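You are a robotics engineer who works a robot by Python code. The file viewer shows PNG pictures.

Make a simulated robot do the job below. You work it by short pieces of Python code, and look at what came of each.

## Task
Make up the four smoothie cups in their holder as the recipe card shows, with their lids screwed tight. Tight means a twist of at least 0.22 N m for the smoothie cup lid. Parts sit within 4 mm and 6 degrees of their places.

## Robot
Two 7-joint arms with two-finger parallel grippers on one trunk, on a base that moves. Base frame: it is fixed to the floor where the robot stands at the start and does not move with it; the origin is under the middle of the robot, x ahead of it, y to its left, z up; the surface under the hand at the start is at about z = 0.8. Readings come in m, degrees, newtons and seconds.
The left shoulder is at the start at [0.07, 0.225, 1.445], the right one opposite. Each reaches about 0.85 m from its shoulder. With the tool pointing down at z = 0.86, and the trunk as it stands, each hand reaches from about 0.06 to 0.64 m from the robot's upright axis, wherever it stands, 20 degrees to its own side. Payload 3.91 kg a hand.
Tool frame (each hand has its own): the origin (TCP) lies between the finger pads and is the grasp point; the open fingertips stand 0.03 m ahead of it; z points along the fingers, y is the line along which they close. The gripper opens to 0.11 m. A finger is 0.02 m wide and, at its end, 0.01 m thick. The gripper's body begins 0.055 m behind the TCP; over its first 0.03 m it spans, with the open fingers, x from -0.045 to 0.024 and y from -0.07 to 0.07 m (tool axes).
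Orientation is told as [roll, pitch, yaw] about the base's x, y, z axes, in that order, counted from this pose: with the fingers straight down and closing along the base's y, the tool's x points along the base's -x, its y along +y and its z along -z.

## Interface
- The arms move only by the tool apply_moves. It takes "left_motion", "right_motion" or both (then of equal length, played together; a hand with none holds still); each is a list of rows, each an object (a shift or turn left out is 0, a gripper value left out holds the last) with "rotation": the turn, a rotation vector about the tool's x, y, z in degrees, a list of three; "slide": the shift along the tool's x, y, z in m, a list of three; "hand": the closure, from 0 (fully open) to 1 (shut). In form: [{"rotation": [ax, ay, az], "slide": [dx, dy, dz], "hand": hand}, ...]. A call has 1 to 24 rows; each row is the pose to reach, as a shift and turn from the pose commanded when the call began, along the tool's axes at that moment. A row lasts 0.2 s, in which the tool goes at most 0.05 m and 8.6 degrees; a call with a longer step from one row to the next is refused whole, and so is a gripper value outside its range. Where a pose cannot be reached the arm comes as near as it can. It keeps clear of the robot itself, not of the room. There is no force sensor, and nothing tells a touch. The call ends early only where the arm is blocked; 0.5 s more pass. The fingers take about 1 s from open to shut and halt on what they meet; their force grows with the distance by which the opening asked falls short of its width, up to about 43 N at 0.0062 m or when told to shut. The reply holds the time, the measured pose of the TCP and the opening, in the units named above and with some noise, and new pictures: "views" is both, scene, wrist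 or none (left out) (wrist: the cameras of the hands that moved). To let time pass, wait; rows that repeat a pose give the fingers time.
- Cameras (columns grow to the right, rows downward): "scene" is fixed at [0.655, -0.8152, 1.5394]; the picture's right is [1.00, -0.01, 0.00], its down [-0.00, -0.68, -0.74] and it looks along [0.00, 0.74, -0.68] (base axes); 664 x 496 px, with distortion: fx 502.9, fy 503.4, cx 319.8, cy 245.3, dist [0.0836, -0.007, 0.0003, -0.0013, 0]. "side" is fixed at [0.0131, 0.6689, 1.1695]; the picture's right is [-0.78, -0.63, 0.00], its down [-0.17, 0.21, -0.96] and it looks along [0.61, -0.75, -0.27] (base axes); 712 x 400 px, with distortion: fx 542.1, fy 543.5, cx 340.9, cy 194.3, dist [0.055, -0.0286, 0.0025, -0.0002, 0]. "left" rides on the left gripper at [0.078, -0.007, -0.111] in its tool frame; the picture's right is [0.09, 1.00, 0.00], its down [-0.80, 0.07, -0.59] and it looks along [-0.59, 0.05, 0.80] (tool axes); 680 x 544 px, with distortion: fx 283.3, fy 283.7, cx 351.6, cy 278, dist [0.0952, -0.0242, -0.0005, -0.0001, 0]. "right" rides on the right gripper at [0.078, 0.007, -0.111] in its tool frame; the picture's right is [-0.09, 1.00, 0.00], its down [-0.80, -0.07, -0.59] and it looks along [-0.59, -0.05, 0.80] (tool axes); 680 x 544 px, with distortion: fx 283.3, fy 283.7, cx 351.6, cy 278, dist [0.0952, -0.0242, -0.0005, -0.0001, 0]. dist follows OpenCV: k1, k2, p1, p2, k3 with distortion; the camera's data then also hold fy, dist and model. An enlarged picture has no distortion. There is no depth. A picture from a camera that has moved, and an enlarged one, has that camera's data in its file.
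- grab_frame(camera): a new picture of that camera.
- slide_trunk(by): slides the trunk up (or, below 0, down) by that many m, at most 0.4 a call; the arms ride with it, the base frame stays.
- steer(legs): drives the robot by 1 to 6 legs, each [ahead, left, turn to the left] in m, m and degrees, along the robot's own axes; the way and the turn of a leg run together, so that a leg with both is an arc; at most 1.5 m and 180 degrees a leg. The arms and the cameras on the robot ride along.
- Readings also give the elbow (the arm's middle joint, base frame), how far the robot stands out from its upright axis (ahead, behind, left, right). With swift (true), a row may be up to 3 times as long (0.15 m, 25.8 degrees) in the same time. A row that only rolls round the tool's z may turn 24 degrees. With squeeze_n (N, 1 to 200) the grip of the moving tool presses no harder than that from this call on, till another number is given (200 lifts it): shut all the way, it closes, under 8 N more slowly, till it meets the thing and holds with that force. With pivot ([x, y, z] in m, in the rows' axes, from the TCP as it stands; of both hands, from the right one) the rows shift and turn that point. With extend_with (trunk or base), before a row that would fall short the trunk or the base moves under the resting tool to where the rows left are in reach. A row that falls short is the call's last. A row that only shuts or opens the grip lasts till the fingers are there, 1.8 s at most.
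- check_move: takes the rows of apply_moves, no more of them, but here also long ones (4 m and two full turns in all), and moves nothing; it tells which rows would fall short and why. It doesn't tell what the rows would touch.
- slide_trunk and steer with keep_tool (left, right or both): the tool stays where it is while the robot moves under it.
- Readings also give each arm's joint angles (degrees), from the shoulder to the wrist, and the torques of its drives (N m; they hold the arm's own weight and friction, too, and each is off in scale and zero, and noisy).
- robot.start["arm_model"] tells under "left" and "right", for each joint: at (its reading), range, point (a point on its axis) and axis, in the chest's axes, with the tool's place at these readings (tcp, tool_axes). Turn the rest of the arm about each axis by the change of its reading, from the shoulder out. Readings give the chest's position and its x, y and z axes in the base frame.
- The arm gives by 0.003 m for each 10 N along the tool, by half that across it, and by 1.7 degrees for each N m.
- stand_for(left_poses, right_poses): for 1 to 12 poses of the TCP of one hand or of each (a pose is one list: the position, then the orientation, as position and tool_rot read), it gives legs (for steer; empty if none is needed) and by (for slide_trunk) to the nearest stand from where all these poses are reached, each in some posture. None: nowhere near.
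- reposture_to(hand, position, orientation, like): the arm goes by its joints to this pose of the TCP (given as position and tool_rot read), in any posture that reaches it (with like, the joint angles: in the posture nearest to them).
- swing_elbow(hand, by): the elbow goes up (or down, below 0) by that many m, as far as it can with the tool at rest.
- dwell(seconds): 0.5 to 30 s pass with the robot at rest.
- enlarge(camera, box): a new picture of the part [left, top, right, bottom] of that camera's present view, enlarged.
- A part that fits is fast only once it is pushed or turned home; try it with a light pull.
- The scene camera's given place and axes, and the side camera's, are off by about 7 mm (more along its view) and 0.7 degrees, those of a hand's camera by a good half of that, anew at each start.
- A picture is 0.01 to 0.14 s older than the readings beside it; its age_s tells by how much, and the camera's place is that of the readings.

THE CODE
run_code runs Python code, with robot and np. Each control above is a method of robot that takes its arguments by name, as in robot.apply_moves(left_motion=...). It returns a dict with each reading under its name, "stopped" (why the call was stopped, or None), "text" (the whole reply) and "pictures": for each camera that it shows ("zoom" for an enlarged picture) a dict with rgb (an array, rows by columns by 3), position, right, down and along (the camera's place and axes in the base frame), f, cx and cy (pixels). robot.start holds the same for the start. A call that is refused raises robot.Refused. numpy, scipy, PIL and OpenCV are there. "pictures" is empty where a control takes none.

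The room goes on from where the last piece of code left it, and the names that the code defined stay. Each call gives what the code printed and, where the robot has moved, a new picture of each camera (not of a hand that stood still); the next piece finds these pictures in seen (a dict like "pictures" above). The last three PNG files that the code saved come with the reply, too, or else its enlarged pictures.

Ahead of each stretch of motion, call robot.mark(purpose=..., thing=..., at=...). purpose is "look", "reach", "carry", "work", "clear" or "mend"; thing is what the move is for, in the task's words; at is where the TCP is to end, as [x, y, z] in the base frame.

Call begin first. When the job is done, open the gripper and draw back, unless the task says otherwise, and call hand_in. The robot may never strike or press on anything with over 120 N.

Request:
begin()

```text
The code runs in /workdir/runs/start0.
time_s: 0.0
left_position: [0.4066, 0.1838, 1.1098]
left_tool_rot: [-0.1, -0.3, 0.0]
left_grip_width: 0.1101
left_joint angles: [86.6, 47.1, -99.1, 117.7, -80.9, -8.6, 160.3]
left_joint torques: [13.52, 0.67, 7.8, 1.14, 0.05, -0.04, -0.03]
left_elbow: [0.2878, 0.4318, 1.4295]
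right_position: [0.4311, -0.1058, 1.0226]
right_tool_rot: [-0.6, 0.0, -0.2]
right_grip_width: 0.1099
right_joint angles: [-3.2, -4.8, -9.7, 106.8, -21.2, -104.5, 30.1]
right_joint torques: [8.18, -3.24, -0.25, 8.3, -0.09, -0.1, -0.05]
right_elbow: [0.0729, -0.1963, 1.146]
trunk travel left (down, up): [-0.94, 0.0]
robot x, y, heading: [0.0026, 0.0015, -0.1]
stands out: [0.482, 0.264, 0.516, 0.266]
chest position: [0.0211, 0.0173, 1.4463]
chest axes: [[0.9999, -0.0002, -0.0146], [0.0, 0.9999, -0.0121], [0.0146, 0.0121, 0.9998]]
at 0 s; pictures: scene, right, left, side
```

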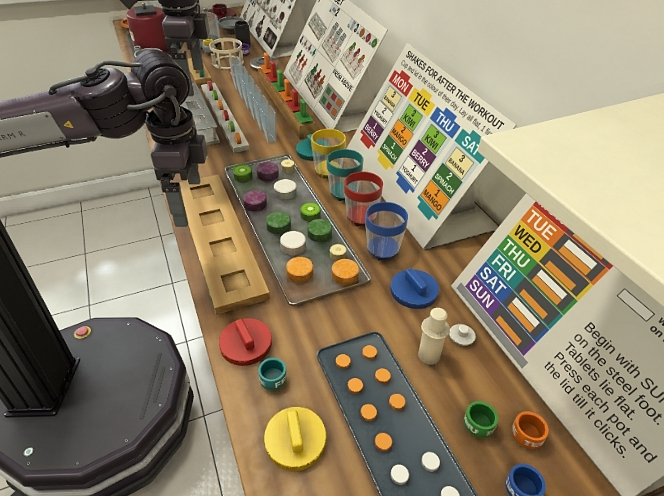

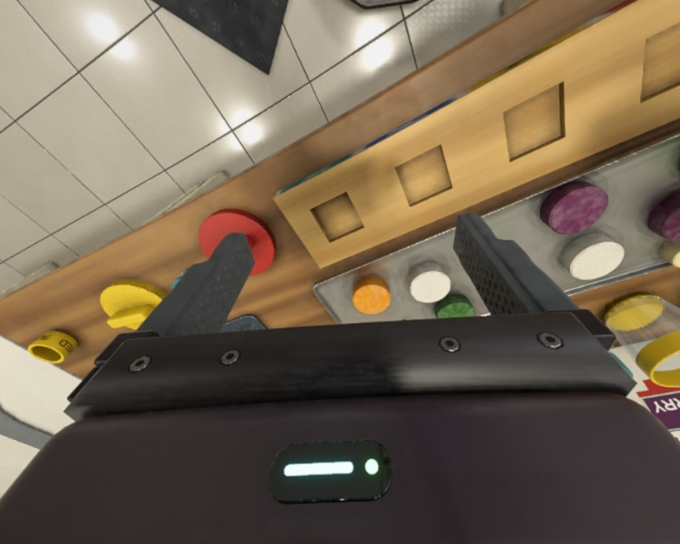

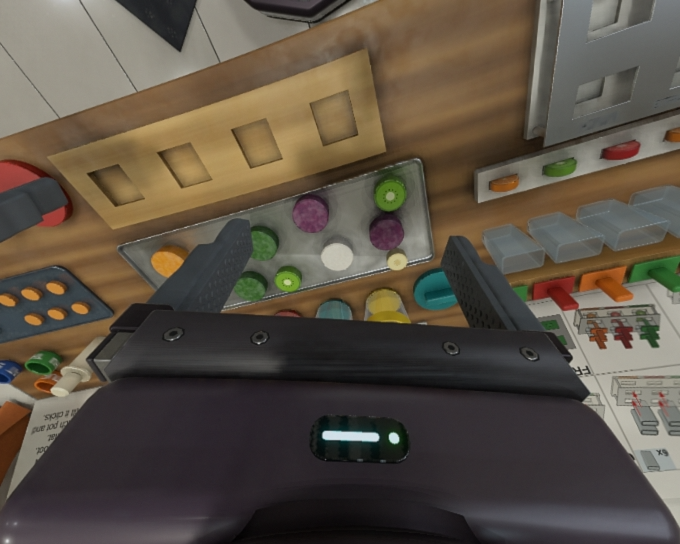

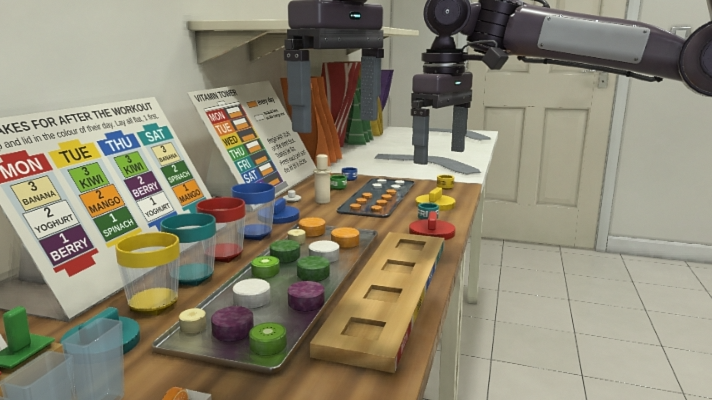

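```python
from PIL import Image
import json
def save(p,name):
    Image.fromarray(np.asarray(p['rgb']).astype('uint8')).save(name)
r=robot.enlarge(camera='scene',box=[340,30,520,250]); save(r['pictures']['zoom'],'a.png')
print(r['text']); print({k:(v if k!='rgb' else v.shape) for k,v in r['pictures']['zoom'].items()})
r=robot.enlarge(camera='side',box=[0,80,240,330]); save(r['pictures']['zoom'],'b.png')
r=robot.enlarge(camera='side',box=[290,215,470,385]); save(r['pictures']['zoom'],'c.png')
print(robot.start.keys())
print(robot.start['arm_model'])
for k,p in robot.start['pictures'].items(): print(k,{a:(v if a!='rgb' else v.shape) for a,v in p.items()})
```

```text
2.30 times; it has an f, cx and cy of its own
{'position': array([ 0.655 , -0.8152,  1.5394]), 'right': array([ 1.    , -0.0051,  0.    ]), 'down': array([-0.0034, -0.6757, -0.7371]), 'along': array([ 0.0038,  0.7371, -0.6758]), 'f': 1155.4, 'cx': 81.5, 'cy': 487.1, 'age_s': 0.08, 'rgb': (498, 664, 3)}
dict_keys(['stopped', 'text', 'time_s', 'left_position', 'left_tool_rot', 'left_grip_width', 'left_joint angles', 'left_joint torques', 'left_elbow', 'right_position', 'right_tool_rot', 'right_grip_width', 'right_joint angles', 'right_joint torques', 'right_elbow', 'trunk travel left (down, up)', 'robot x, y, heading', 'stands out', 'chest position', 'chest axes', 'pictures', 'arm_model'])
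{'left': {'at': [86.55, 47.06, -99.12, 117.74, -80.94, -8.64, 160.3], 'range': [[-66.0, 170.0], [-23.0, 147.0], [-147.0, 147.0], [2.0, 144.0], [-84.0, 84.0], [-115.0, 115.0], [-172.0, 172.0]], 'point': [[0.0489, 0.1376, 0.0013], [0.0489, 0.2076, 0.0022], [0.1101, 0.2735, 0.0002], [0.2673, 0.4139, -0.0085], [0.3761, 0.1544, -0.0581], [0.3679, 0.1523, -0.1326], [0.3697, 0.1535, -0.1875]], 'axis': [[0.0002, -0.9999, -0.0121], [0.0456, -0.012, 0.9989], [-0.6804, -0.7325, 0.0222], [-0.1609, 0.1197, -0.9797], [-0.935, -0.3364, 0.1124], [-0.3375, 0.9413, 0.0096], [-0.0327, -0.022, 0.9992]], 'slides': [False, False, False, False, False, False, False], 'tcp': [0.3741, 0.1564, -0.3224], 'tool_axes': [[-0.9995, 0.0002, -0.0327], [-0.0006, 0.9998, 0.0219], [0.0327, 0.022, -0.9992]]}, 'right': {'at': [-3.23, -4.8, -9.74, 106.78, -21.21, -104.48, 30.07], 'range': [[-66.0, 170.0], [-23.0, 147.0], [-147.0, 147.0], [2.0, 144.0], [-84.0, 84.0], [-115.0, 115.0], [-172.0, 172.0]], 'point': [[0.049, -0.1724, -0.0024], [0.049, -0.2424, -0.0033], [0.0452, -0.2338, -0.0928], [0.0562, -0.2103, -0.3021], [0.3334, -0.1693, -0.2463], [0.3957, -0.1333, -0.2252], [0.3973, -0.1324, -0.2801]], 'axis': [[0.0002, -0.9999, -0.0121], [-0.9991, -0.0007, 0.0417], [-0.0416, 0.0957, -0.9945], [0.1657, -0.981, -0.1013], [0.2446, 0.1404, -0.9594], [0.5002, -0.8659, 0.0008], [0.0291, 0.0159, -0.9994]], 'slides': [False, False, False, False, False, False, False], 'tcp': [0.4012, -0.1302, -0.4151], 'tool_axes': [[-0.9996, 0.0013, -0.0291], [0.0008, 0.9999, 0.016], [0.0291, 0.0159, -0.9994]]}}
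scene {'position': array([ 0.655 , -0.8152,  1.5394]), 'right': array([ 1.    , -0.0051,  0.    ]), 'down': array([-0.0034, -0.6757, -0.7371]), 'along': array([ 0.0038,  0.7371, -0.6758]), 'f': 502.9, 'cx': 319.8, 'cy': 245.3, 'fy': 503.4, 'dist': array([ 0.0836, -0.007 ,  0.0003, -0.0013,  0.    ]), 'model': 'radial', 'age_s': 0.08, 'rgb': (496, 664, 3)}
right {'position': array([ 0.3538, -0.0977,  1.1341]), 'right': array([ 0.0879,  0.9961, -0.0068]), 'down': array([ 0.8004, -0.0666,  0.5958]), 'along': array([ 0.593 , -0.0578, -0.8031]), 'f': 283.3, 'cx': 351.6, 'cy': 278.0, 'fy': 283.7, 'dist': array([ 0.0952, -0.0242, -0.0005, -0.0001,  0.    ]), 'model': 'radial', 'age_s': 0.041, 'rgb': (544, 680, 3)}
left {'position': array([0.3282, 0.1771, 1.2215]), 'right': array([-0.0868,  0.9962, -0.0019]), 'down': array([0.7989, 0.0707, 0.5974]), 'along': array([ 0.5952,  0.0504, -0.802 ]), 'f': 283.3, 'cx': 351.6, 'cy': 278.0, 'fy': 283.7, 'dist': array([ 0.0952, -0.0242, -0.0005, -0.0001,  0.    ]), 'model': 'radial', 'age_s': 0.025, 'rgb': (544, 680, 3)}
side {'position': array([0.0131, 0.6689, 1.1695]), 'right': array([-0.7777, -0.6287,  0.    ]), 'down': array([-0.1685,  0.2084, -0.9634]), 'along': array([ 0.6057, -0.7492, -0.268 ]), 'f': 542.1, 'cx': 340.9, 'cy': 194.3, 'fy': 543.5, 'dist': array([ 0.055 , -0.0286,  0.0025, -0.0002,  0.    ]), 'model': 'radial', 'age_s': 0.081, 'rgb': (400, 712, 3)}
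at 0 s; pictures: a.png, b.png, c.png
```

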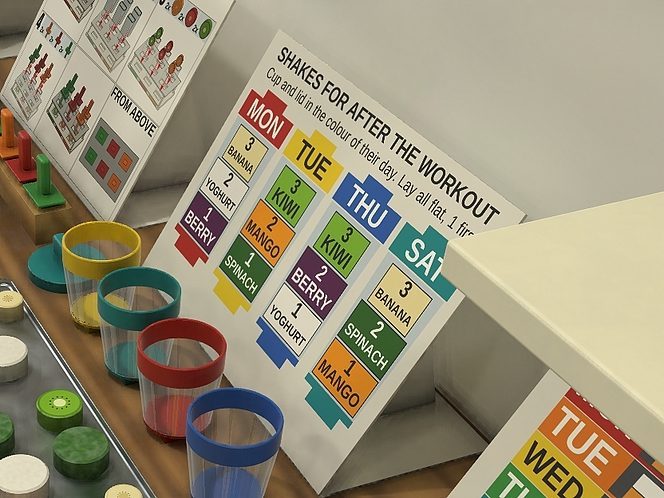

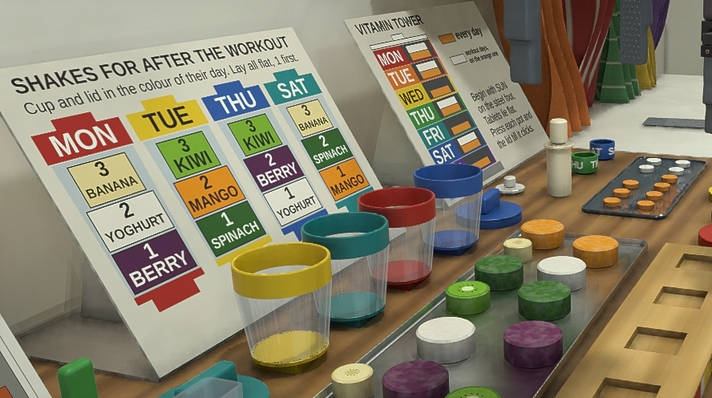

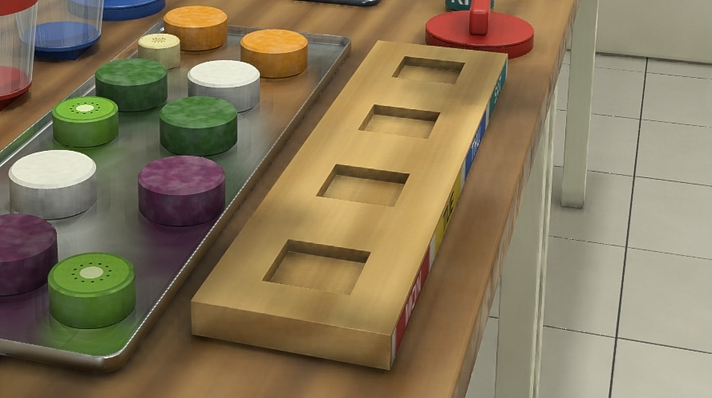

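```python
r=robot.enlarge(camera='side',box=[100,170,300,330]); save(r['pictures']['zoom'],'a.png')
r=robot.enlarge(camera='scene',box=[290,115,450,315]); save(r['pictures']['zoom'],'b.png')
r=robot.enlarge(camera='scene',box=[200,300,380,480]); save(r['pictures']['zoom'],'c.png')
```

```text
at 0 s; pictures: a.png, b.png, c.png
```

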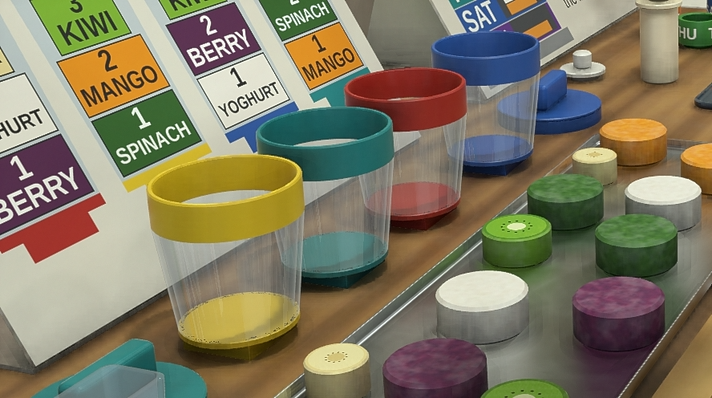

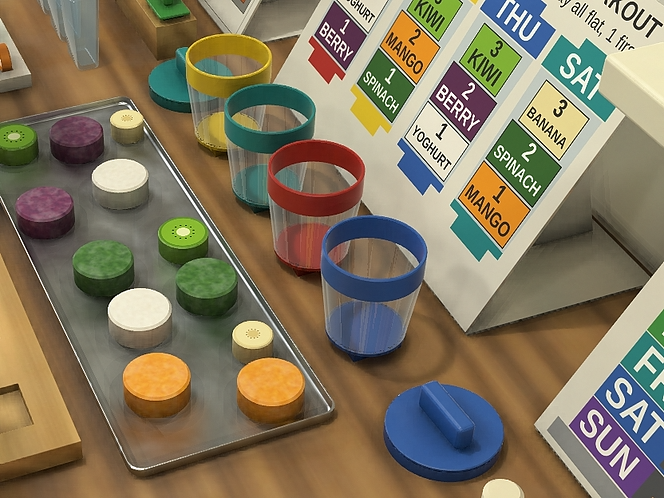

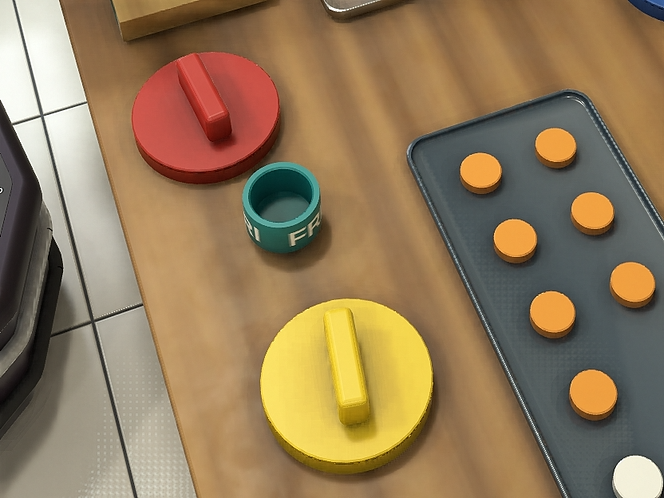

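```python
r=robot.enlarge(camera='scene',box=[170,140,390,320]); save(r['pictures']['zoom'],'a.png')
r=robot.enlarge(camera='left',box=[220,130,480,330]); save(r['pictures']['zoom'],'b.png')
r=robot.enlarge(camera='side',box=[100,220,200,325]); save(r['pictures']['zoom'],'c.png')
```

```text
at 0 s; pictures: a.png, b.png, c.png
```

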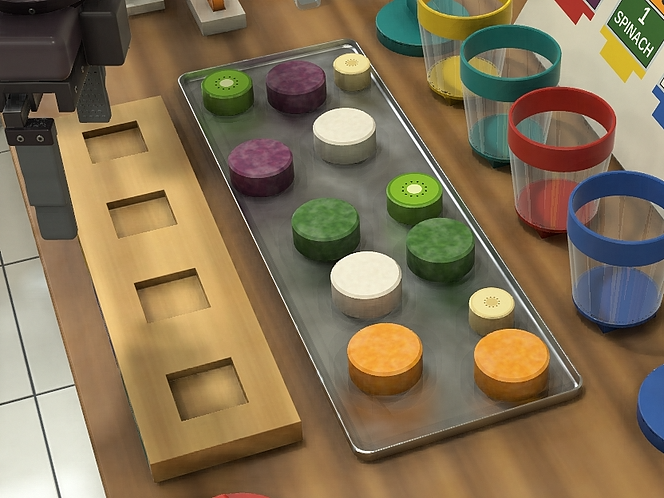

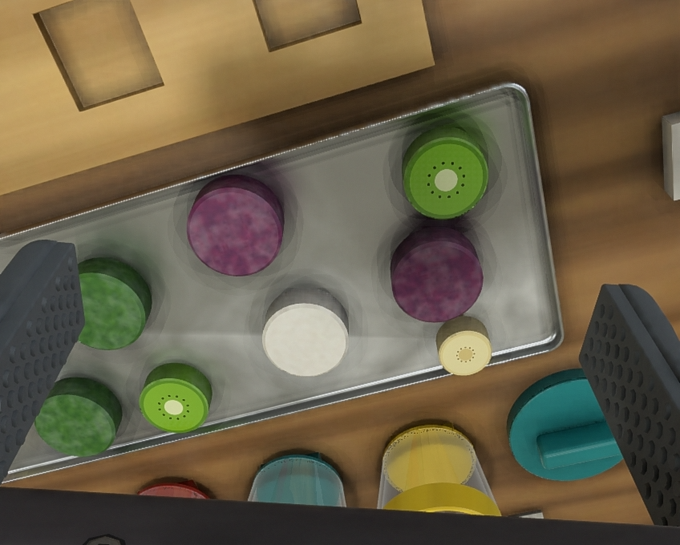

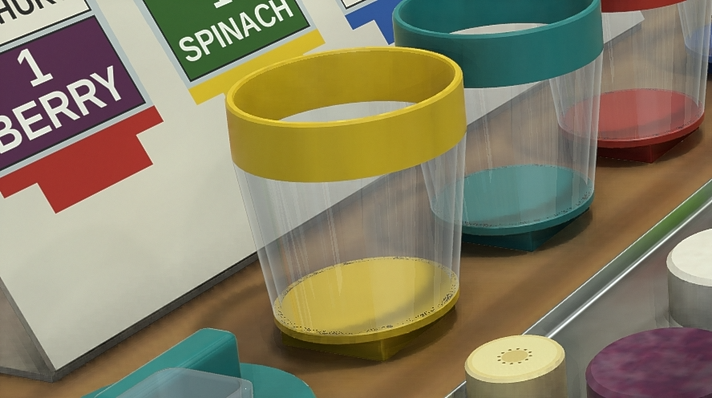

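```python
import cv2
from scipy.spatial.transform import Rotation as Rot
from scipy.optimize import least_squares
np.set_printoptions(precision=4,suppress=True,linewidth=160)
Z={}
def zoom(cam,box,name,fn=None):
    p=robot.enlarge(camera=cam,box=[int(b) for b in box])['pictures']['zoom']; p=dict(p); p['cam']=cam; Z[name]=p
    if fn: save(p,fn)
    return p
def grid(p,fn,step=50,scale=2):
    im=cv2.resize(np.asarray(p['rgb']).astype('uint8'),None,fx=scale,fy=scale,interpolation=cv2.INTER_CUBIC)
    Image.fromarray(im).save(fn)
zoom('scene',[170,170,290,320],'sc_hold','a.png')
zoom('left',[40,40,400,240],'l_hold','b.png')
zoom('right',[260,10,680,280],'r_hold','c.png')
for k in Z: print(k,Z[k]['rgb'].shape,Z[k]['f'],Z[k]['cx'],Z[k]['cy'],Z[k]['position'],Z[k]['along'])
```

```text
sc_hold (498, 664, 3) 1675.1 628.8 249.9 [ 0.655  -0.8152  1.5394] [ 0.0038  0.7371 -0.6758]
l_hold (545, 680, 3) 569.7 583.0 527.5 [0.3282 0.1771 1.2215] [ 0.5952  0.0504 -0.802 ]
r_hold (545, 680, 3) 487.0 155.9 451.0 [ 0.3538 -0.0977  1.1341] [ 0.593  -0.0578 -0.8031]
at 0 s; pictures: a.png, b.png, c.png
```

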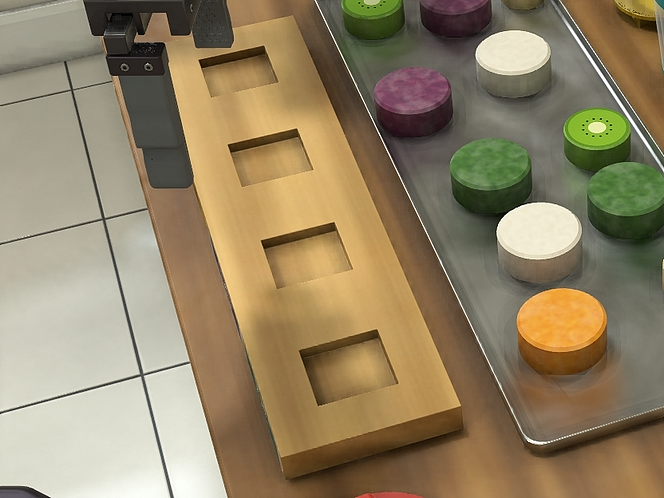

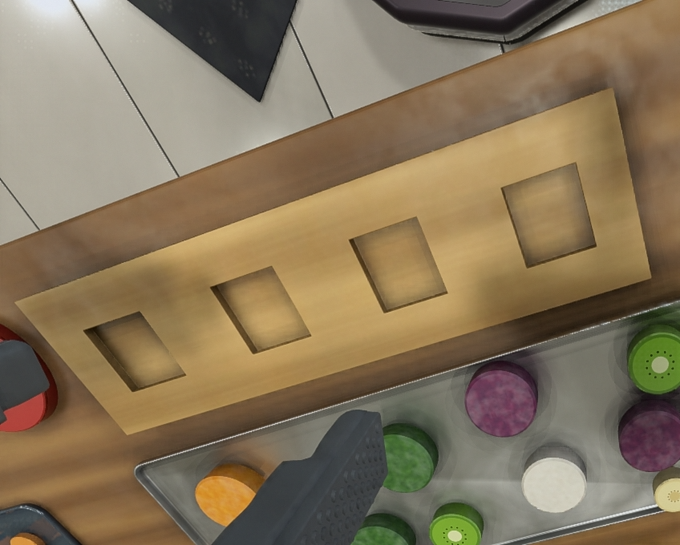

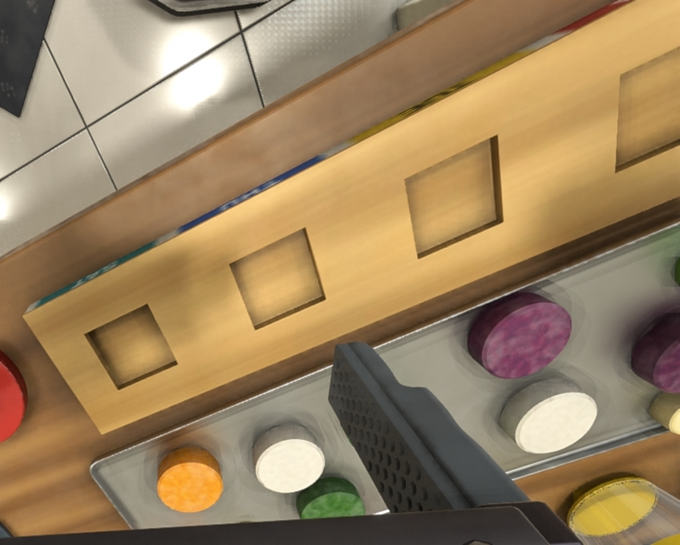

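```python
zoom('side',[290,215,470,385],'sd_hold')
OBS=[]  # (picname, landmark, u, v)
def add(pic,d):
    for k,uv in d.items(): OBS.append((pic,k,float(uv[0]),float(uv[1])))
add('sc_hold',{'P0NL':(199,60),'P0FL':(264,46),'P0FR':(278,82),'P0NR':(211,97),'P1NL':(228,144),'P1FL':(297,128),'P1FR':(313,169),'P1NR':(241,186),
'P2NL':(261,240),'P2FL':(335,222),'P2FR':(353,270),'P2NR':(277,289),'P3NL':(299,350),'P3FL':(378,329),'P3FR':(399,384),'P3NR':(318,406),'HFL':(293,16),'HFR':(461,405),'HNR':(282,457)})
add('l_hold',{'P0NL':(576,163),'P0NR':(501,187),'P0FR':(527,268),'P0FL':(597,246),'P1NL':(416,217),'P1NR':(349,239),'P1FR':(384,313),'P1FL':(447,293),
'P2NL':(272,266),'P2NR':(211,286),'P2FR':(254,353),'P2FL':(311,336),'P3NL':(139,311),'P3NR':(84,330),'P3FR':(133,392),'P3FL':(186,375),'HNL':(612,88),'HFL':(651,278),'HFR':(127,434),'HNR':(16,301)})
add('r_hold',{'P0NR':(620,74),'P0FR':(616,169),'P1NL':(498,135),'P1NR':(404,180),'P1FR':(418,258),'P1FL':(503,221),'P2NL':(304,228),'P2NR':(229,264),'P2FR':(255,329),'P2FL':(325,299),
'P3NL':(147,304),'P3NR':(85,334),'P3FR':(118,389),'P3FL':(177,364),'HNR':(24,314),'HFR':(102,433)})
add('sd_hold',{'P0NL':(352,295),'P0FL':(263,282),'P0FR':(289,239),'P0NR':(371,251),'P1NL':(395,207),'P1FL':(316,197),'P1FR':(335,164),'P1NR':(409,173),
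'P2NL':(428,138),'P2FL':(358,130),'P2FR':(374,104),'P2NR':(440,111),'P3NL':(455,85),'P3FL':(391,77),'P3FR':(404,57),'P3NR':(465,63),'HFL':(191,300),'HNL':(391,336),'HNR':(508,53),'HFR':(377,41)})
CAL={c:np.zeros(6) for c in ['scene','side','left','right']}  # correction in the camera's own axes: shift(3), rotvec(3)
def campose(p,cal=None):
    c=(CAL if cal is None else cal)[p['cam']]
    R=np.array([p['right'],p['down'],p['along']],float).T
    U,_,Vt=np.linalg.svd(R); R=U@Vt
    return np.array(p['position'])+R@c[:3], R@Rot.from_rotvec(c[3:]).as_matrix()
def proj(p,X,cal=None):
    t,R=campose(p,cal); q=(np.atleast_2d(X)-t)@R
    x=q[:,0]/q[:,2]; y=q[:,1]/q[:,2]
    if 'dist' in p and p['dist'] is not None:
        k1,k2,p1,p2,k3=p['dist']; r2=x*x+y*y; s=1+k1*r2+k2*r2*r2+k3*r2**3
        x,y=x*s+2*p1*x*y+p2*(r2+2*x*x), y*s+p1*(r2+2*y*y)+2*p2*x*y
    return np.stack([p['f']*x+p['cx'],p.get('fy',p['f'])*y+p['cy']],1)
def ray(p,uv,cal=None):
    t,R=campose(p,cal)
    if 'dist' in p and p['dist'] is not None:
        K=np.array([[p['f'],0,p['cx']],[0,p.get('fy',p['f']),p['cy']],[0,0,1]])
        x,y=cv2.undistortPoints(np.array([[uv]],float),K,np.array(p['dist'],float))[0,0]
    else: x=(uv[0]-p['cx'])/p['f']; y=(uv[1]-p['cy'])/p['f']
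    d=R@np.array([x,y,1.]); return t,d/np.linalg.norm(d)
def onz(p,uv,z,cal=None):
    t,d=ray(p,uv,cal); return t+d*(z-t[2])/d[2]
def tri(lst,cal=None):
    A=np.zeros((3,3));b=np.zeros(3)
    for p,uv in lst:
        if isinstance(p,str): p=Z[p]
        t,d=ray(p,uv,cal); M=np.eye(3)-np.outer(d,d); A+=M;b+=M@t
    return np.linalg.solve(A,b)
names=sorted({o[1] for o in OBS})
for n in names:
    l=[(o[0],o[2:]) for o in OBS if o[1]==n]
    X=tri(l); print(n,X,[np.round(proj(Z[a],X)[0]-uv,1).tolist() for a,uv in l])
zoom('scene',[130,110,230,240],'sc_hand','a.png')
zoom('side',[270,20,480,180],'sd_hand','b.png')
```

```text
HFL [0.4132 0.2308 0.8192] [[6.4, 0.5], [3.0, -6.0], [3.9, -3.4]]
HFR [ 0.5642 -0.161   0.8193] [[5.0, -1.1], [0.6, -3.1], [-0.3, -1.1], [0.8, -2.1]]
HNL [0.3191 0.1915 0.8142] [[-0.8, -2.1], [-2.1, -0.1]]
HNR [ 0.4661 -0.1989  0.8189] [[4.7, -1.7], [-2.4, -5.1], [-1.0, 0.6], [-0.5, -0.1]]
P0FL [0.397  0.1928 0.8187] [[6.1, 0.7], [2.3, -6.7], [2.3, -3.7]]
P0FR [0.413  0.1496 0.8207] [[4.9, -2.0], [3.7, -7.5], [-6.9, 3.5], [2.4, -3.5]]
P0NL [0.3527 0.1751 0.819 ] [[6.2, 0.9], [1.3, -8.8], [0.7, -3.4]]
P0NR [0.3689 0.1321 0.8206] [[5.8, -1.9], [3.1, -8.0], [-6.8, 3.1], [2.6, -3.1]]
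P1FL [0.434  0.0966 0.8202] [[5.1, -1.6], [3.4, -6.2], [-4.7, 0.7], [1.5, -4.1]]
P1FR [0.4512 0.0524 0.8203] [[5.7, -1.8], [2.4, -5.6], [-3.0, 0.6], [2.2, -2.9]]
P1NL [0.3895 0.0792 0.8205] [[5.4, -1.9], [2.3, -8.0], [-5.7, 1.0], [0.0, -3.6]]
P1NR [0.4066 0.035  0.8204] [[7.0, -1.9], [1.1, -6.4], [-2.7, -0.1], [2.1, -2.3]]
P2FL [ 0.472  -0.0012  0.8199] [[5.0, -1.5], [1.4, -5.2], [-2.1, -0.2], [0.5, -2.6]]
P2FR [ 0.4888 -0.0455  0.8194] [[5.2, -2.3], [0.1, -4.2], [-1.6, -0.5], [0.7, -1.2]]
P2NL [ 0.4273 -0.0185  0.82  ] [[5.9, -1.5], [-0.1, -6.3], [-1.8, -0.3], [0.2, -2.0]]
P2NR [ 0.4444 -0.0629  0.8197] [[6.4, -2.3], [-1.0, -5.1], [-1.4, -0.5], [1.0, -0.7]]
P3FL [ 0.51   -0.0991  0.8195] [[5.1, -1.1], [0.3, -4.0], [-0.6, -0.9], [0.4, -2.1]]
P3FR [ 0.5271 -0.1435  0.8188] [[5.6, -1.4], [-0.1, -4.3], [-0.5, -0.6], [0.5, -1.9]]
P3NL [ 0.4651 -0.1163  0.8192] [[6.0, -0.9], [-0.0, -5.5], [-1.2, -1.1], [-0.2, -2.5]]
P3NR [ 0.4823 -0.1606  0.8189] [[6.4, -1.6], [-1.1, -4.9], [-1.1, -1.1], [-0.0, -1.5]]
at 0 s; pictures: a.png, b.png
```

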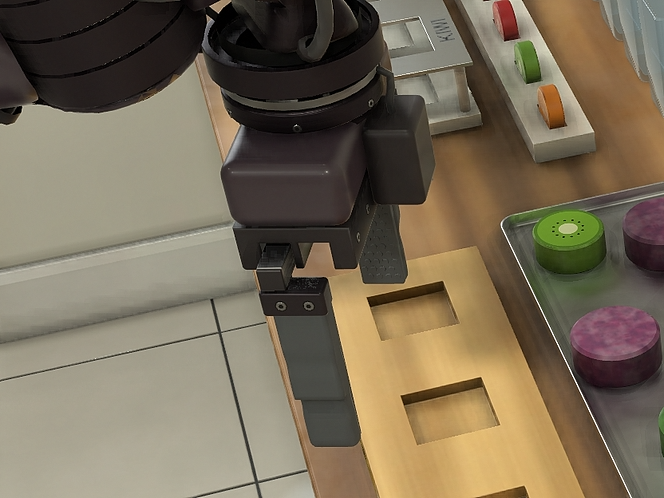

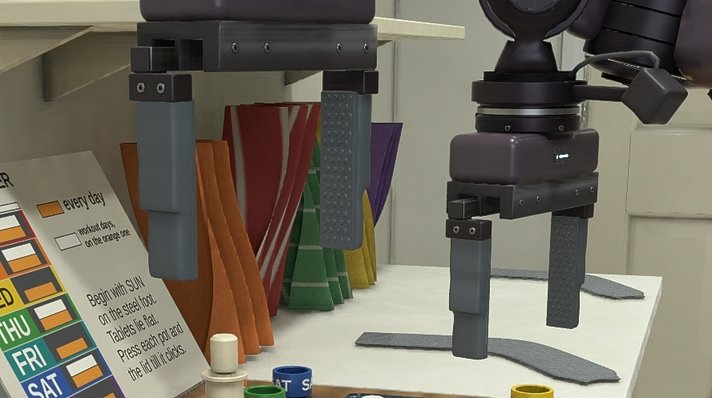

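```python
R0=np.diag([-1.,1,-1])
def Rtool(rpy): return Rot.from_euler('xyz',rpy,degrees=True).as_matrix()@R0
def rpy_of(R): return Rot.from_matrix(R@R0.T).as_euler('xyz',degrees=True)
S=robot.start
def toolpose(r,h): return np.array(r[h+'_position'],float),Rtool(r[h+'_tool_rot'])
def fingerpts(r,h):
    p,R=toolpose(r,h); w=r[h+'_grip_width']/2
    return {(sy,sx,o):p+R@np.array([sx*0.01,sy*(w+o*0.01),0.03]) for sy in(-1,1) for sx in(-1,1) for o in(0,1)}
def overlay(p,pts,fn,scale=2,lines=None,crop=None):
    im=cv2.resize(np.asarray(p['rgb']).astype('uint8'),None,fx=scale,fy=scale,interpolation=cv2.INTER_CUBIC)
    if pts is not None and len(pts):
        for uv in proj(p,np.array(pts)):
            c=(uv+0.5)*scale-0.5
            if np.all(np.abs(c)<1e4): cv2.circle(im,(int(round(c[0]*16)),int(round(c[1]*16))),2*16,(255,0,255),-1,cv2.LINE_AA,4)
    for L in (lines or []):
        c=((proj(p,np.array(L))+0.5)*scale-0.5)*16
        if np.all(np.abs(c)<1e6): cv2.polylines(im,[np.round(c).astype(np.int32)],False,(255,0,255),1,cv2.LINE_AA,4)
    if crop is not None: im=im[int(crop[1]*scale):int(crop[3]*scale),int(crop[0]*scale):int(crop[2]*scale)]
    Image.fromarray(im).save(fn)
pts=list(fingerpts(S,'left').values())+list(fingerpts(S,'right').values())
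zoom('scene',[145,160,215,235],'sc_f'); overlay(Z['sc_f'],pts,'a.png')
zoom('side',[275,80,395,148],'sd_fl'); overlay(Z['sd_fl'],pts,'b.png')
zoom('side',[385,110,495,172],'sd_fr'); overlay(Z['sd_fr'],pts,'c.png')
print(S['right_position'],S['right_tool_rot'])
for h in('left','right'):
    p,R=toolpose(S,h); pic=S['pictures'][h]; print(h,R.T@(pic['position']-p),R.T@pic['right'],R.T@pic['down'],R.T@pic['along'])
```

```text
[0.4311, -0.1058, 1.0226] [-0.6, 0.0, -0.2]
left [ 0.0778 -0.0069 -0.1121] [ 0.0868  0.9962 -0.0003] [-0.802   0.0697 -0.5933] [-0.591   0.0518  0.805 ]
right [ 0.0773  0.0067 -0.1116] [-0.0844  0.9964 -0.0036] [-0.8006 -0.07   -0.5951] [-0.5932 -0.0473  0.8036]
at 0 s; pictures: a.png, b.png, c.png
```

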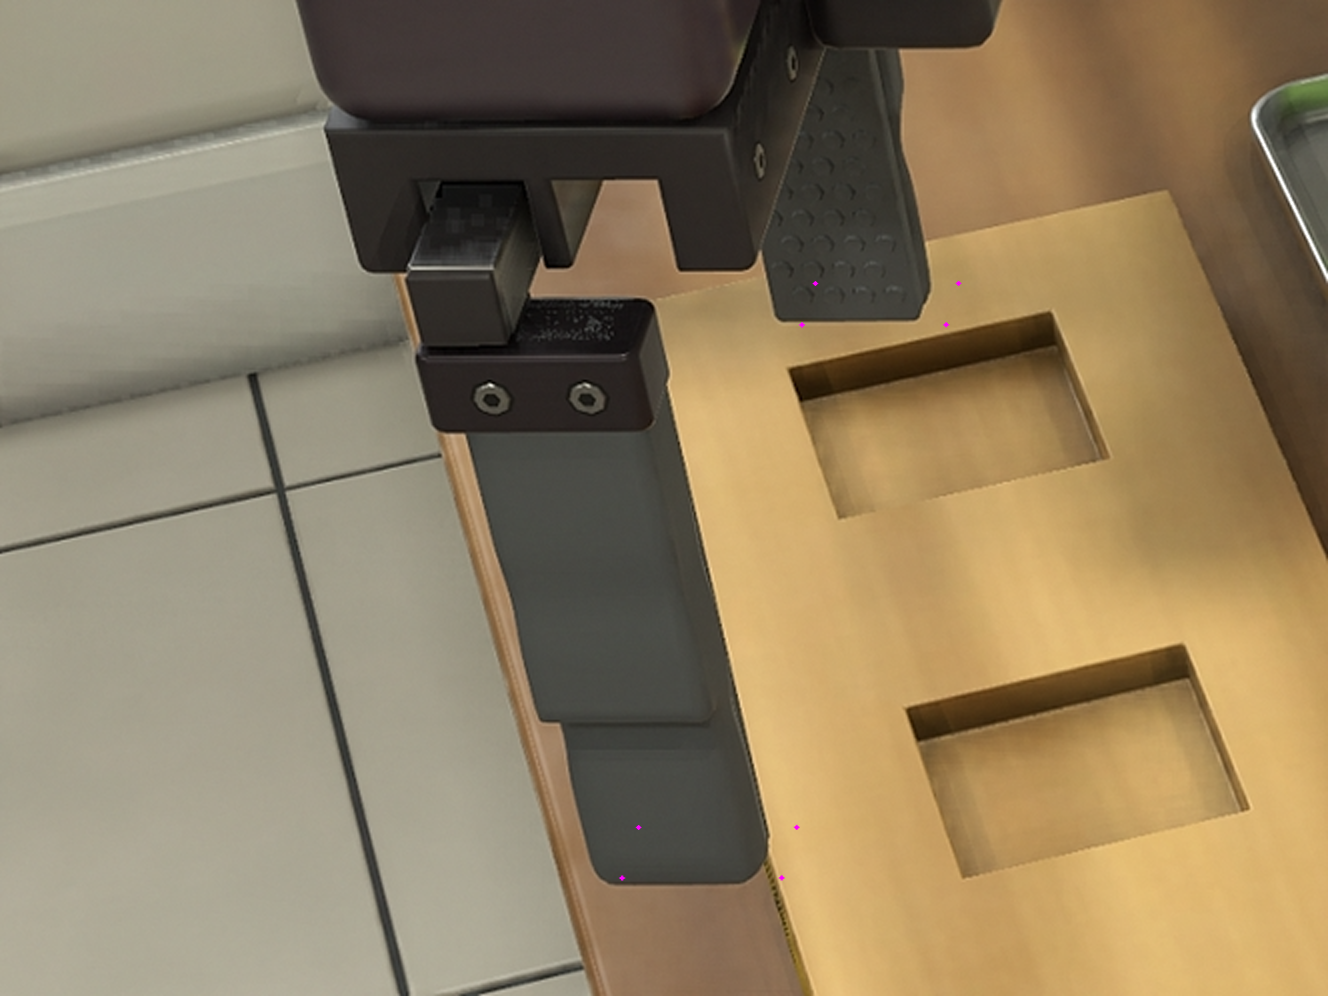

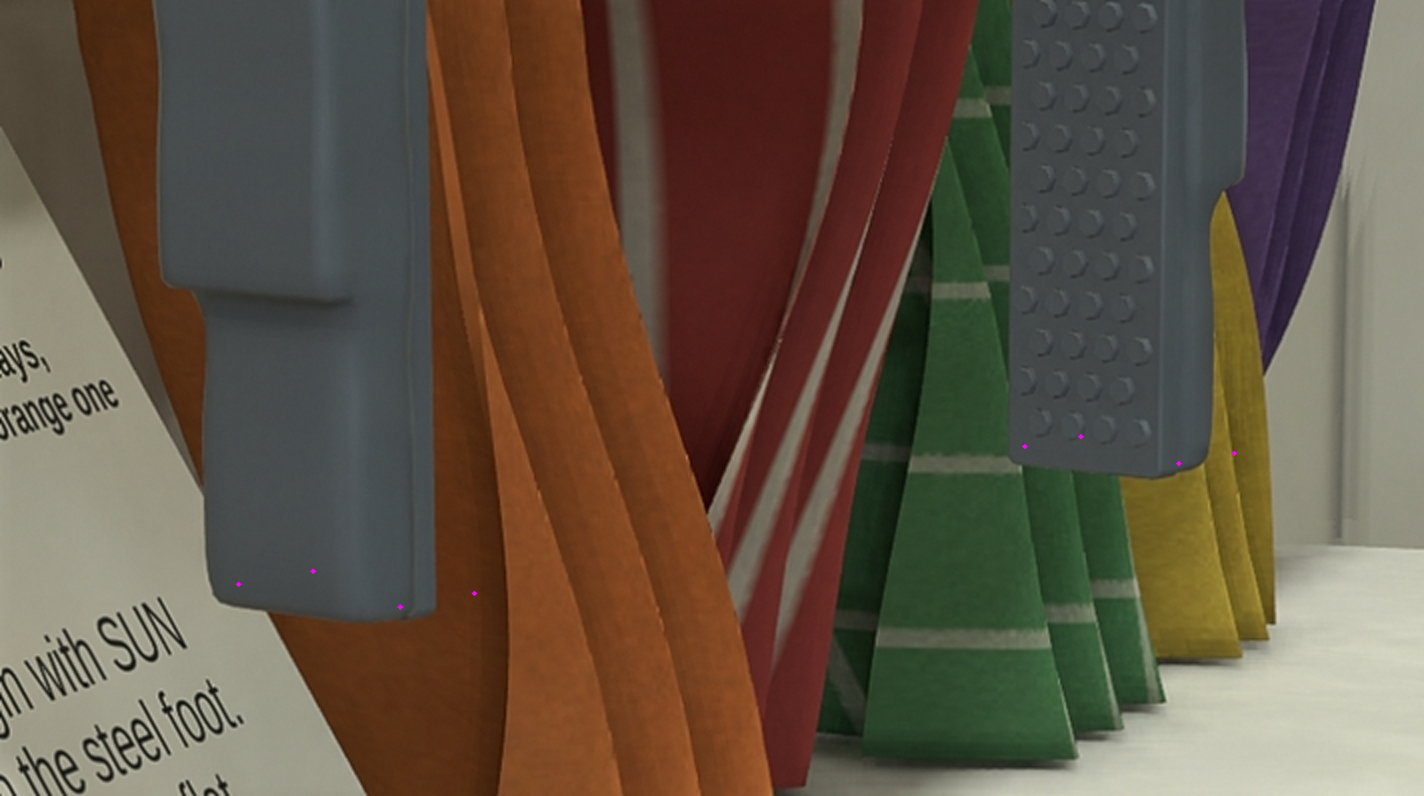

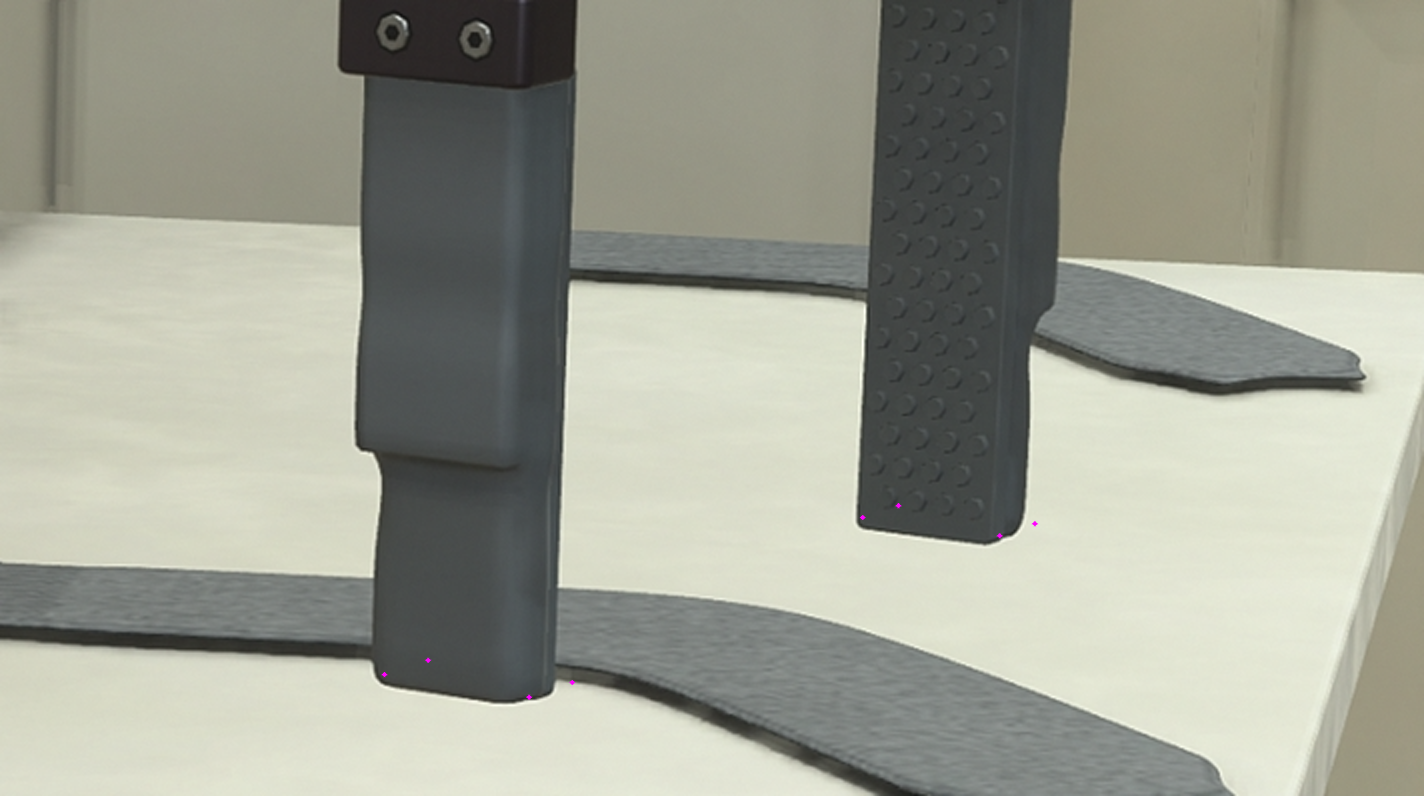

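```python
zoom('left',[200,190,500,330],'l_f'); overlay(Z['l_f'],list(fingerpts(S,'left').values()),'a.png')
zoom('right',[200,190,520,330],'r_f'); overlay(Z['r_f'],list(fingerpts(S,'right').values()),'b.png')
for k,v in fingerpts(S,'left').items(): print(k,proj(Z['l_f'],v)*2)
for k,v in fingerpts(S,'right').items(): print(k,proj(Z['r_f'],v)*2)
```

```text
(-1, -1, 0) [[239.8058 488.4229]]
(-1, -1, 1) [[158.1427 482.371 ]]
(-1, 1, 0) [[220.0806 338.8521]]
(-1, 1, 1) [[131.9768 331.8166]]
(1, -1, 0) [[1105.9327  552.6106]]
(1, -1, 1) [[1181.7229  558.2274]]
(1, 1, 0) [[1151.8509  413.2589]]
(1, 1, 1) [[1233.1539  419.7514]]
(-1, -1, 0) [[245.3695 548.4638]]
(-1, -1, 1) [[173.5681 553.7942]]
(-1, 1, 0) [[201.7221 416.48  ]]
(-1, 1, 1) [[124.6299 422.6105]]
(1, -1, 0) [[1061.8862  487.8472]]
(1, -1, 1) [[1138.7716  482.1394]]
(1, 1, 0) [[1080.7109  346.5815]]
(1, 1, 1) [[1163.6979  339.9822]]
at 0 s; pictures: a.png, b.png
```

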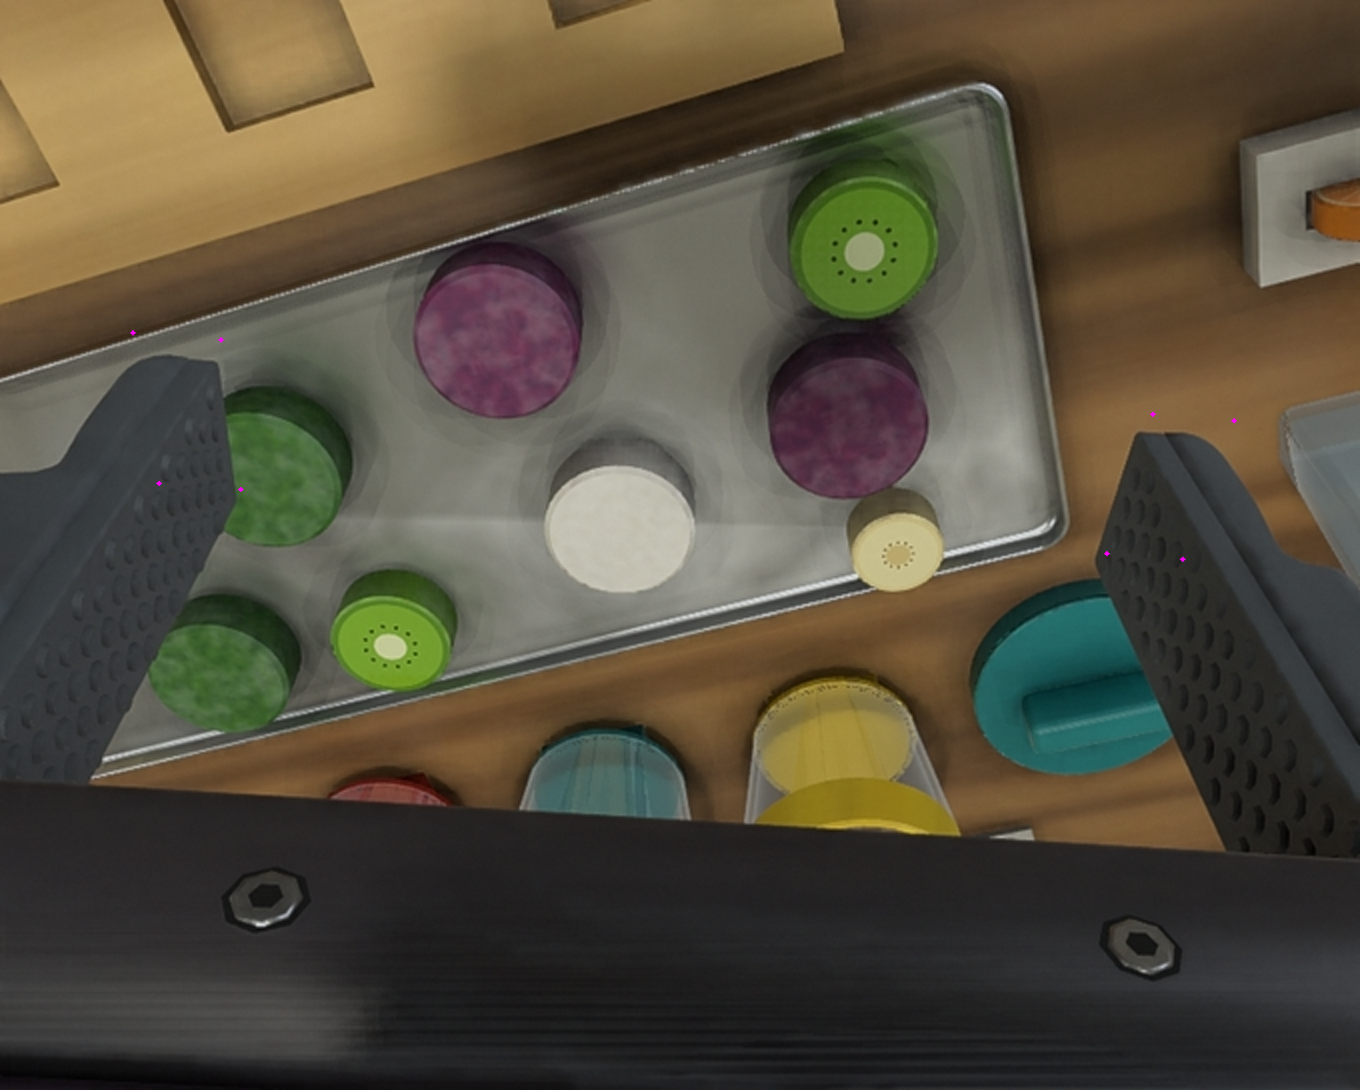

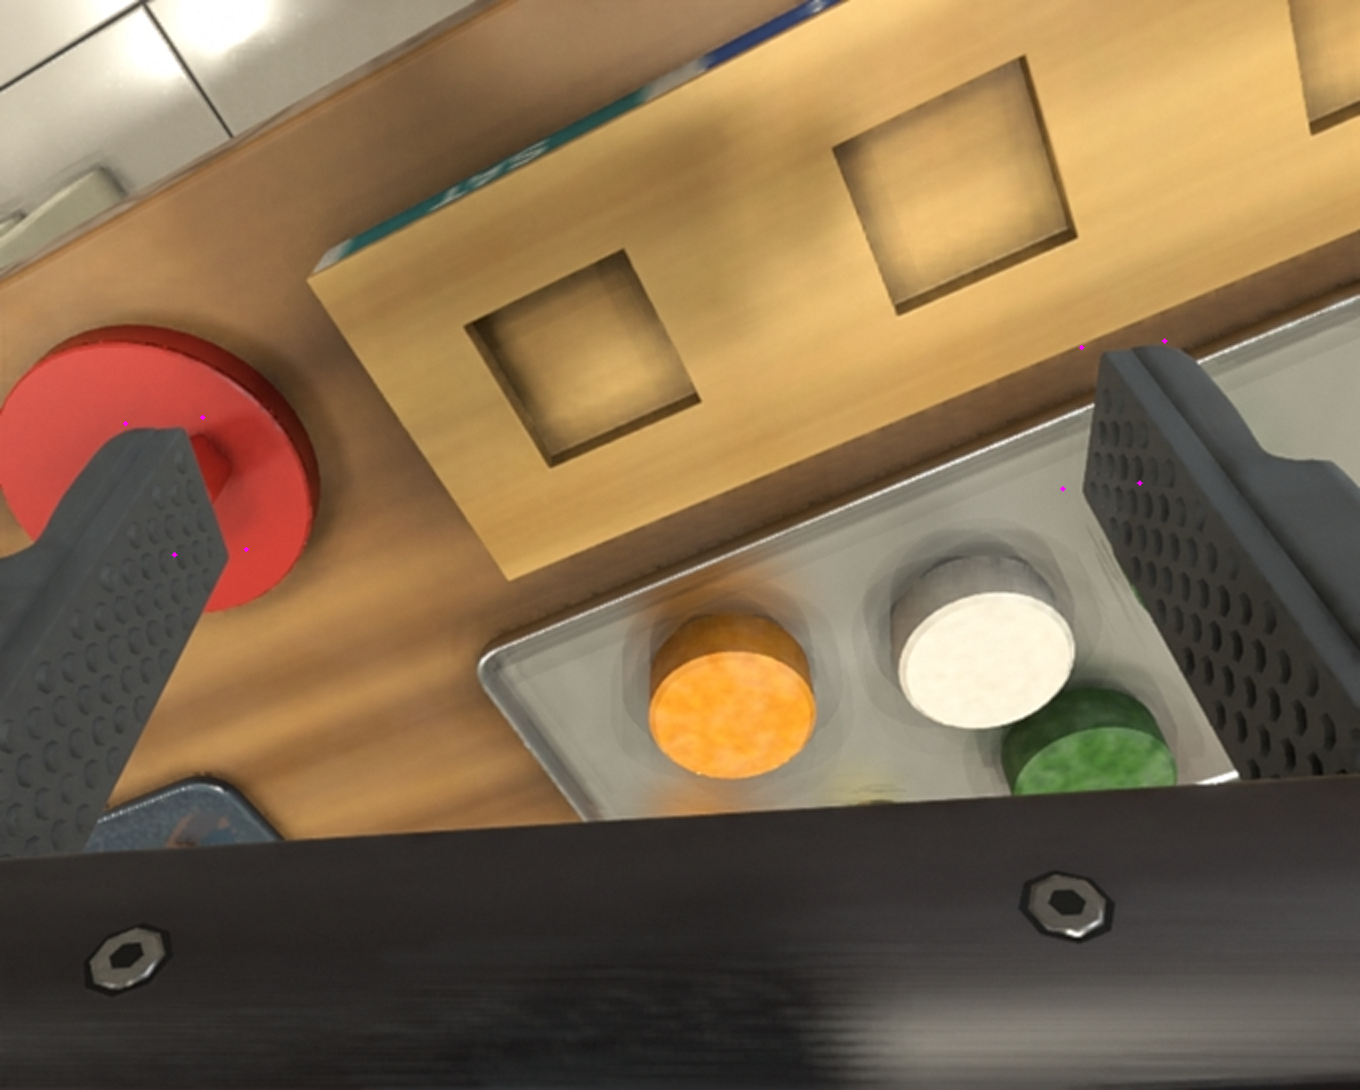

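```python
KN=[] # (pic, point(base), uv, sigma_px)
fl=fingerpts(S,'left'); fr=fingerpts(S,'right')
def h2(uv): return (np.array(uv,float)+0.5)/2-0.5
for k,uv in {(-1,1,0):(218,361),(-1,-1,0):(236,508),(1,1,0):(1137,432),(1,-1,0):(1096,570)}.items(): KN.append(('l_f',fl[k],h2(uv),2.5))
for k,uv in {(-1,1,0):(186,428),(-1,-1,0):(228,560),(1,1,0):(1102,351),(1,-1,0):(1084,493)}.items(): KN.append(('r_f',fr[k],h2(uv),2.5))
for k,uv in {(1,1,0):(774,321),(1,-1,0):(922,321),(-1,1,1):(598,884),(-1,-1,1):(760,884)}.items(): KN.append(('sc_f',fr[k],h2(uv),4))
for k,uv in {(-1,-1,0):(1008,462),(-1,1,0):(1162,479),(1,1,0):(436,609),(1,-1,1):(207,600)}.items(): KN.append(('sd_fl',fl[k],h2(uv),5))
for k,uv in {(-1,-1,0):(857,527),(-1,1,0):(992,545),(1,1,0):(554,692),(1,-1,1):(374,683)}.items(): KN.append(('sd_fr',fr[k],h2(uv),4))
def holder_pts(h):
    x,y,z,a,pitch,s,L,W=h; u=np.array([np.cos(a),np.sin(a),0]); v=np.array([-np.sin(a),np.cos(a),0]); c=np.array([x,y,z]); d={}
    for i in range(4):
        pc=c+v*pitch*(1.5-i); d['P%dC'%i]=pc
        for n,(su,sv) in {'NL':(-1,1),'NR':(-1,-1),'FL':(1,1),'FR':(1,-1)}.items(): d['P%d%s'%(i,n)]=pc+(u*su+v*sv)*s/2
    for n,(su,sv) in {'NL':(-1,1),'NR':(-1,-1),'FL':(1,1),'FR':(1,-1)}.items(): d['H'+n]=c+u*su*W/2+v*sv*L/2
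    return d
HOLD=np.array([0.44,0.016,0.82,np.radians(21),0.105,0.047,0.42,0.1])
CAMS=['scene','side','left','right']
LM={}
def BA(verbose=True):
    global HOLD,CAL
    hp=holder_pts(HOLD); free=sorted({o[1] for o in OBS if o[1] not in hp})
    x0=np.concatenate([CAL[c] for c in CAMS]+[HOLD]+[tri([(o[0],o[2:4]) for o in OBS if o[1]==n]) for n in free])
    def un(x):
        cal={c:x[6*i:6*i+6] for i,c in enumerate(CAMS)}; d=holder_pts(x[24:32])
        for i,n in enumerate(free): d[n]=x[32+3*i:35+3*i]
        return cal,d
    def f(x):
        cal,d=un(x); r=[]
        for pic in sorted({o[0] for o in OBS}):
            oo=[o for o in OBS if o[0]==pic]
            r.append(((proj(Z[pic],np.array([d[o[1]] for o in oo]),cal)-np.array([o[2:4] for o in oo]))/0.8).ravel())
        for pic,X,uv,s in KN: r.append((proj(Z[pic],X,cal)[0]-uv)/s)
        for c in CAMS:
            k=1 if c in('scene','side') else 0.55
            r.append(cal[c]/(np.array([.004,.004,.006,.007,.007,.007])*k))
        return np.concatenate(r)
    s=least_squares(f,x0,x_scale=0.001,loss='soft_l1',f_scale=2)
    CAL,d=un(s.x); HOLD=s.x[24:32]; LM.update(d)
    cov=np.linalg.inv(s.jac.T@s.jac); sd=np.sqrt(np.diag(cov))
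    if verbose:
        print('rms',np.sqrt(np.mean(s.fun**2)))
        for i,c in enumerate(CAMS): print(c,CAL[c][:3]*1000,np.degrees(CAL[c][3:]),'sd',sd[6*i:6*i+3]*1000)
        print('holder',HOLD,np.degrees(HOLD[3]),'sd',sd[24:32])
        for pic,X,uv,s_ in KN: print(pic,np.round(proj(Z[pic],X)[0]-uv,1),end='; ')
BA()
for i in range(4): print(LM['P%dC'%i])
zoom('scene',[220,150,310,220],'sc_t1','a.png')
zoom('scene',[255,195,370,295],'sc_t2','b.png')
zoom('side',[165,205,370,370],'sd_t','c.png')
```

```text
rms 0.7786248002021128
scene [-3.0306 -0.2262  8.6231] [0.0139 0.2492 0.12  ] sd [2.0519 1.8141 3.5268]
side [ 2.9285 -1.5083  5.697 ] [ 0.0279 -0.0623  0.1704] sd [1.3127 1.0447 2.1002]
left [ 1.1484 -1.4763 -2.2219] [ 0.1731 -0.0383 -0.0608] sd [0.4577 0.5239 0.7448]
right [ 0.5166 -1.538   4.6478] [ 0.0001 -0.2795  0.0377] sd [0.6157 0.5445 0.6717]
holder [0.4396 0.0156 0.8203 0.3664 0.104  0.0473 0.4185 0.1043] 20.99481740324623 sd [0.0005 0.0004 0.0007 0.0016 0.0002 0.0001 0.0009 0.0004]
l_f [ 0.5 -0.6]; l_f [ 1.2 -1. ]; l_f [0.2 0.7]; l_f [-1.4 -0.1]; r_f [ 2.6 -2.1]; r_f [ 4.6 -0.6]; r_f [-2.4 -0.2]; r_f [-3.4  1.5]; sc_f [0.4 0.9]; sc_f [-0.7  0.7]; sc_f [-1.8 -1. ]; sc_f [-2.  -1.2]; sd_fl [-2.6 -3.4]; sd_fl [-2.1 -3.4]; sd_fl [ 3.6 -1.3]; sd_fl [-0.8 -1. ]; sd_fr [-1.  -1.5]; sd_fr [ 0.4 -1.5]; sd_fr [ 3.7 -0.1]; sd_fr [-0.8  0.8]; [0.3837 0.1613 0.8203]
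[0.421  0.0642 0.8203]
[ 0.4582 -0.033   0.8203]
[ 0.4955 -0.1301  0.8203]
at 0 s; pictures: a.png, b.png, c.png
```

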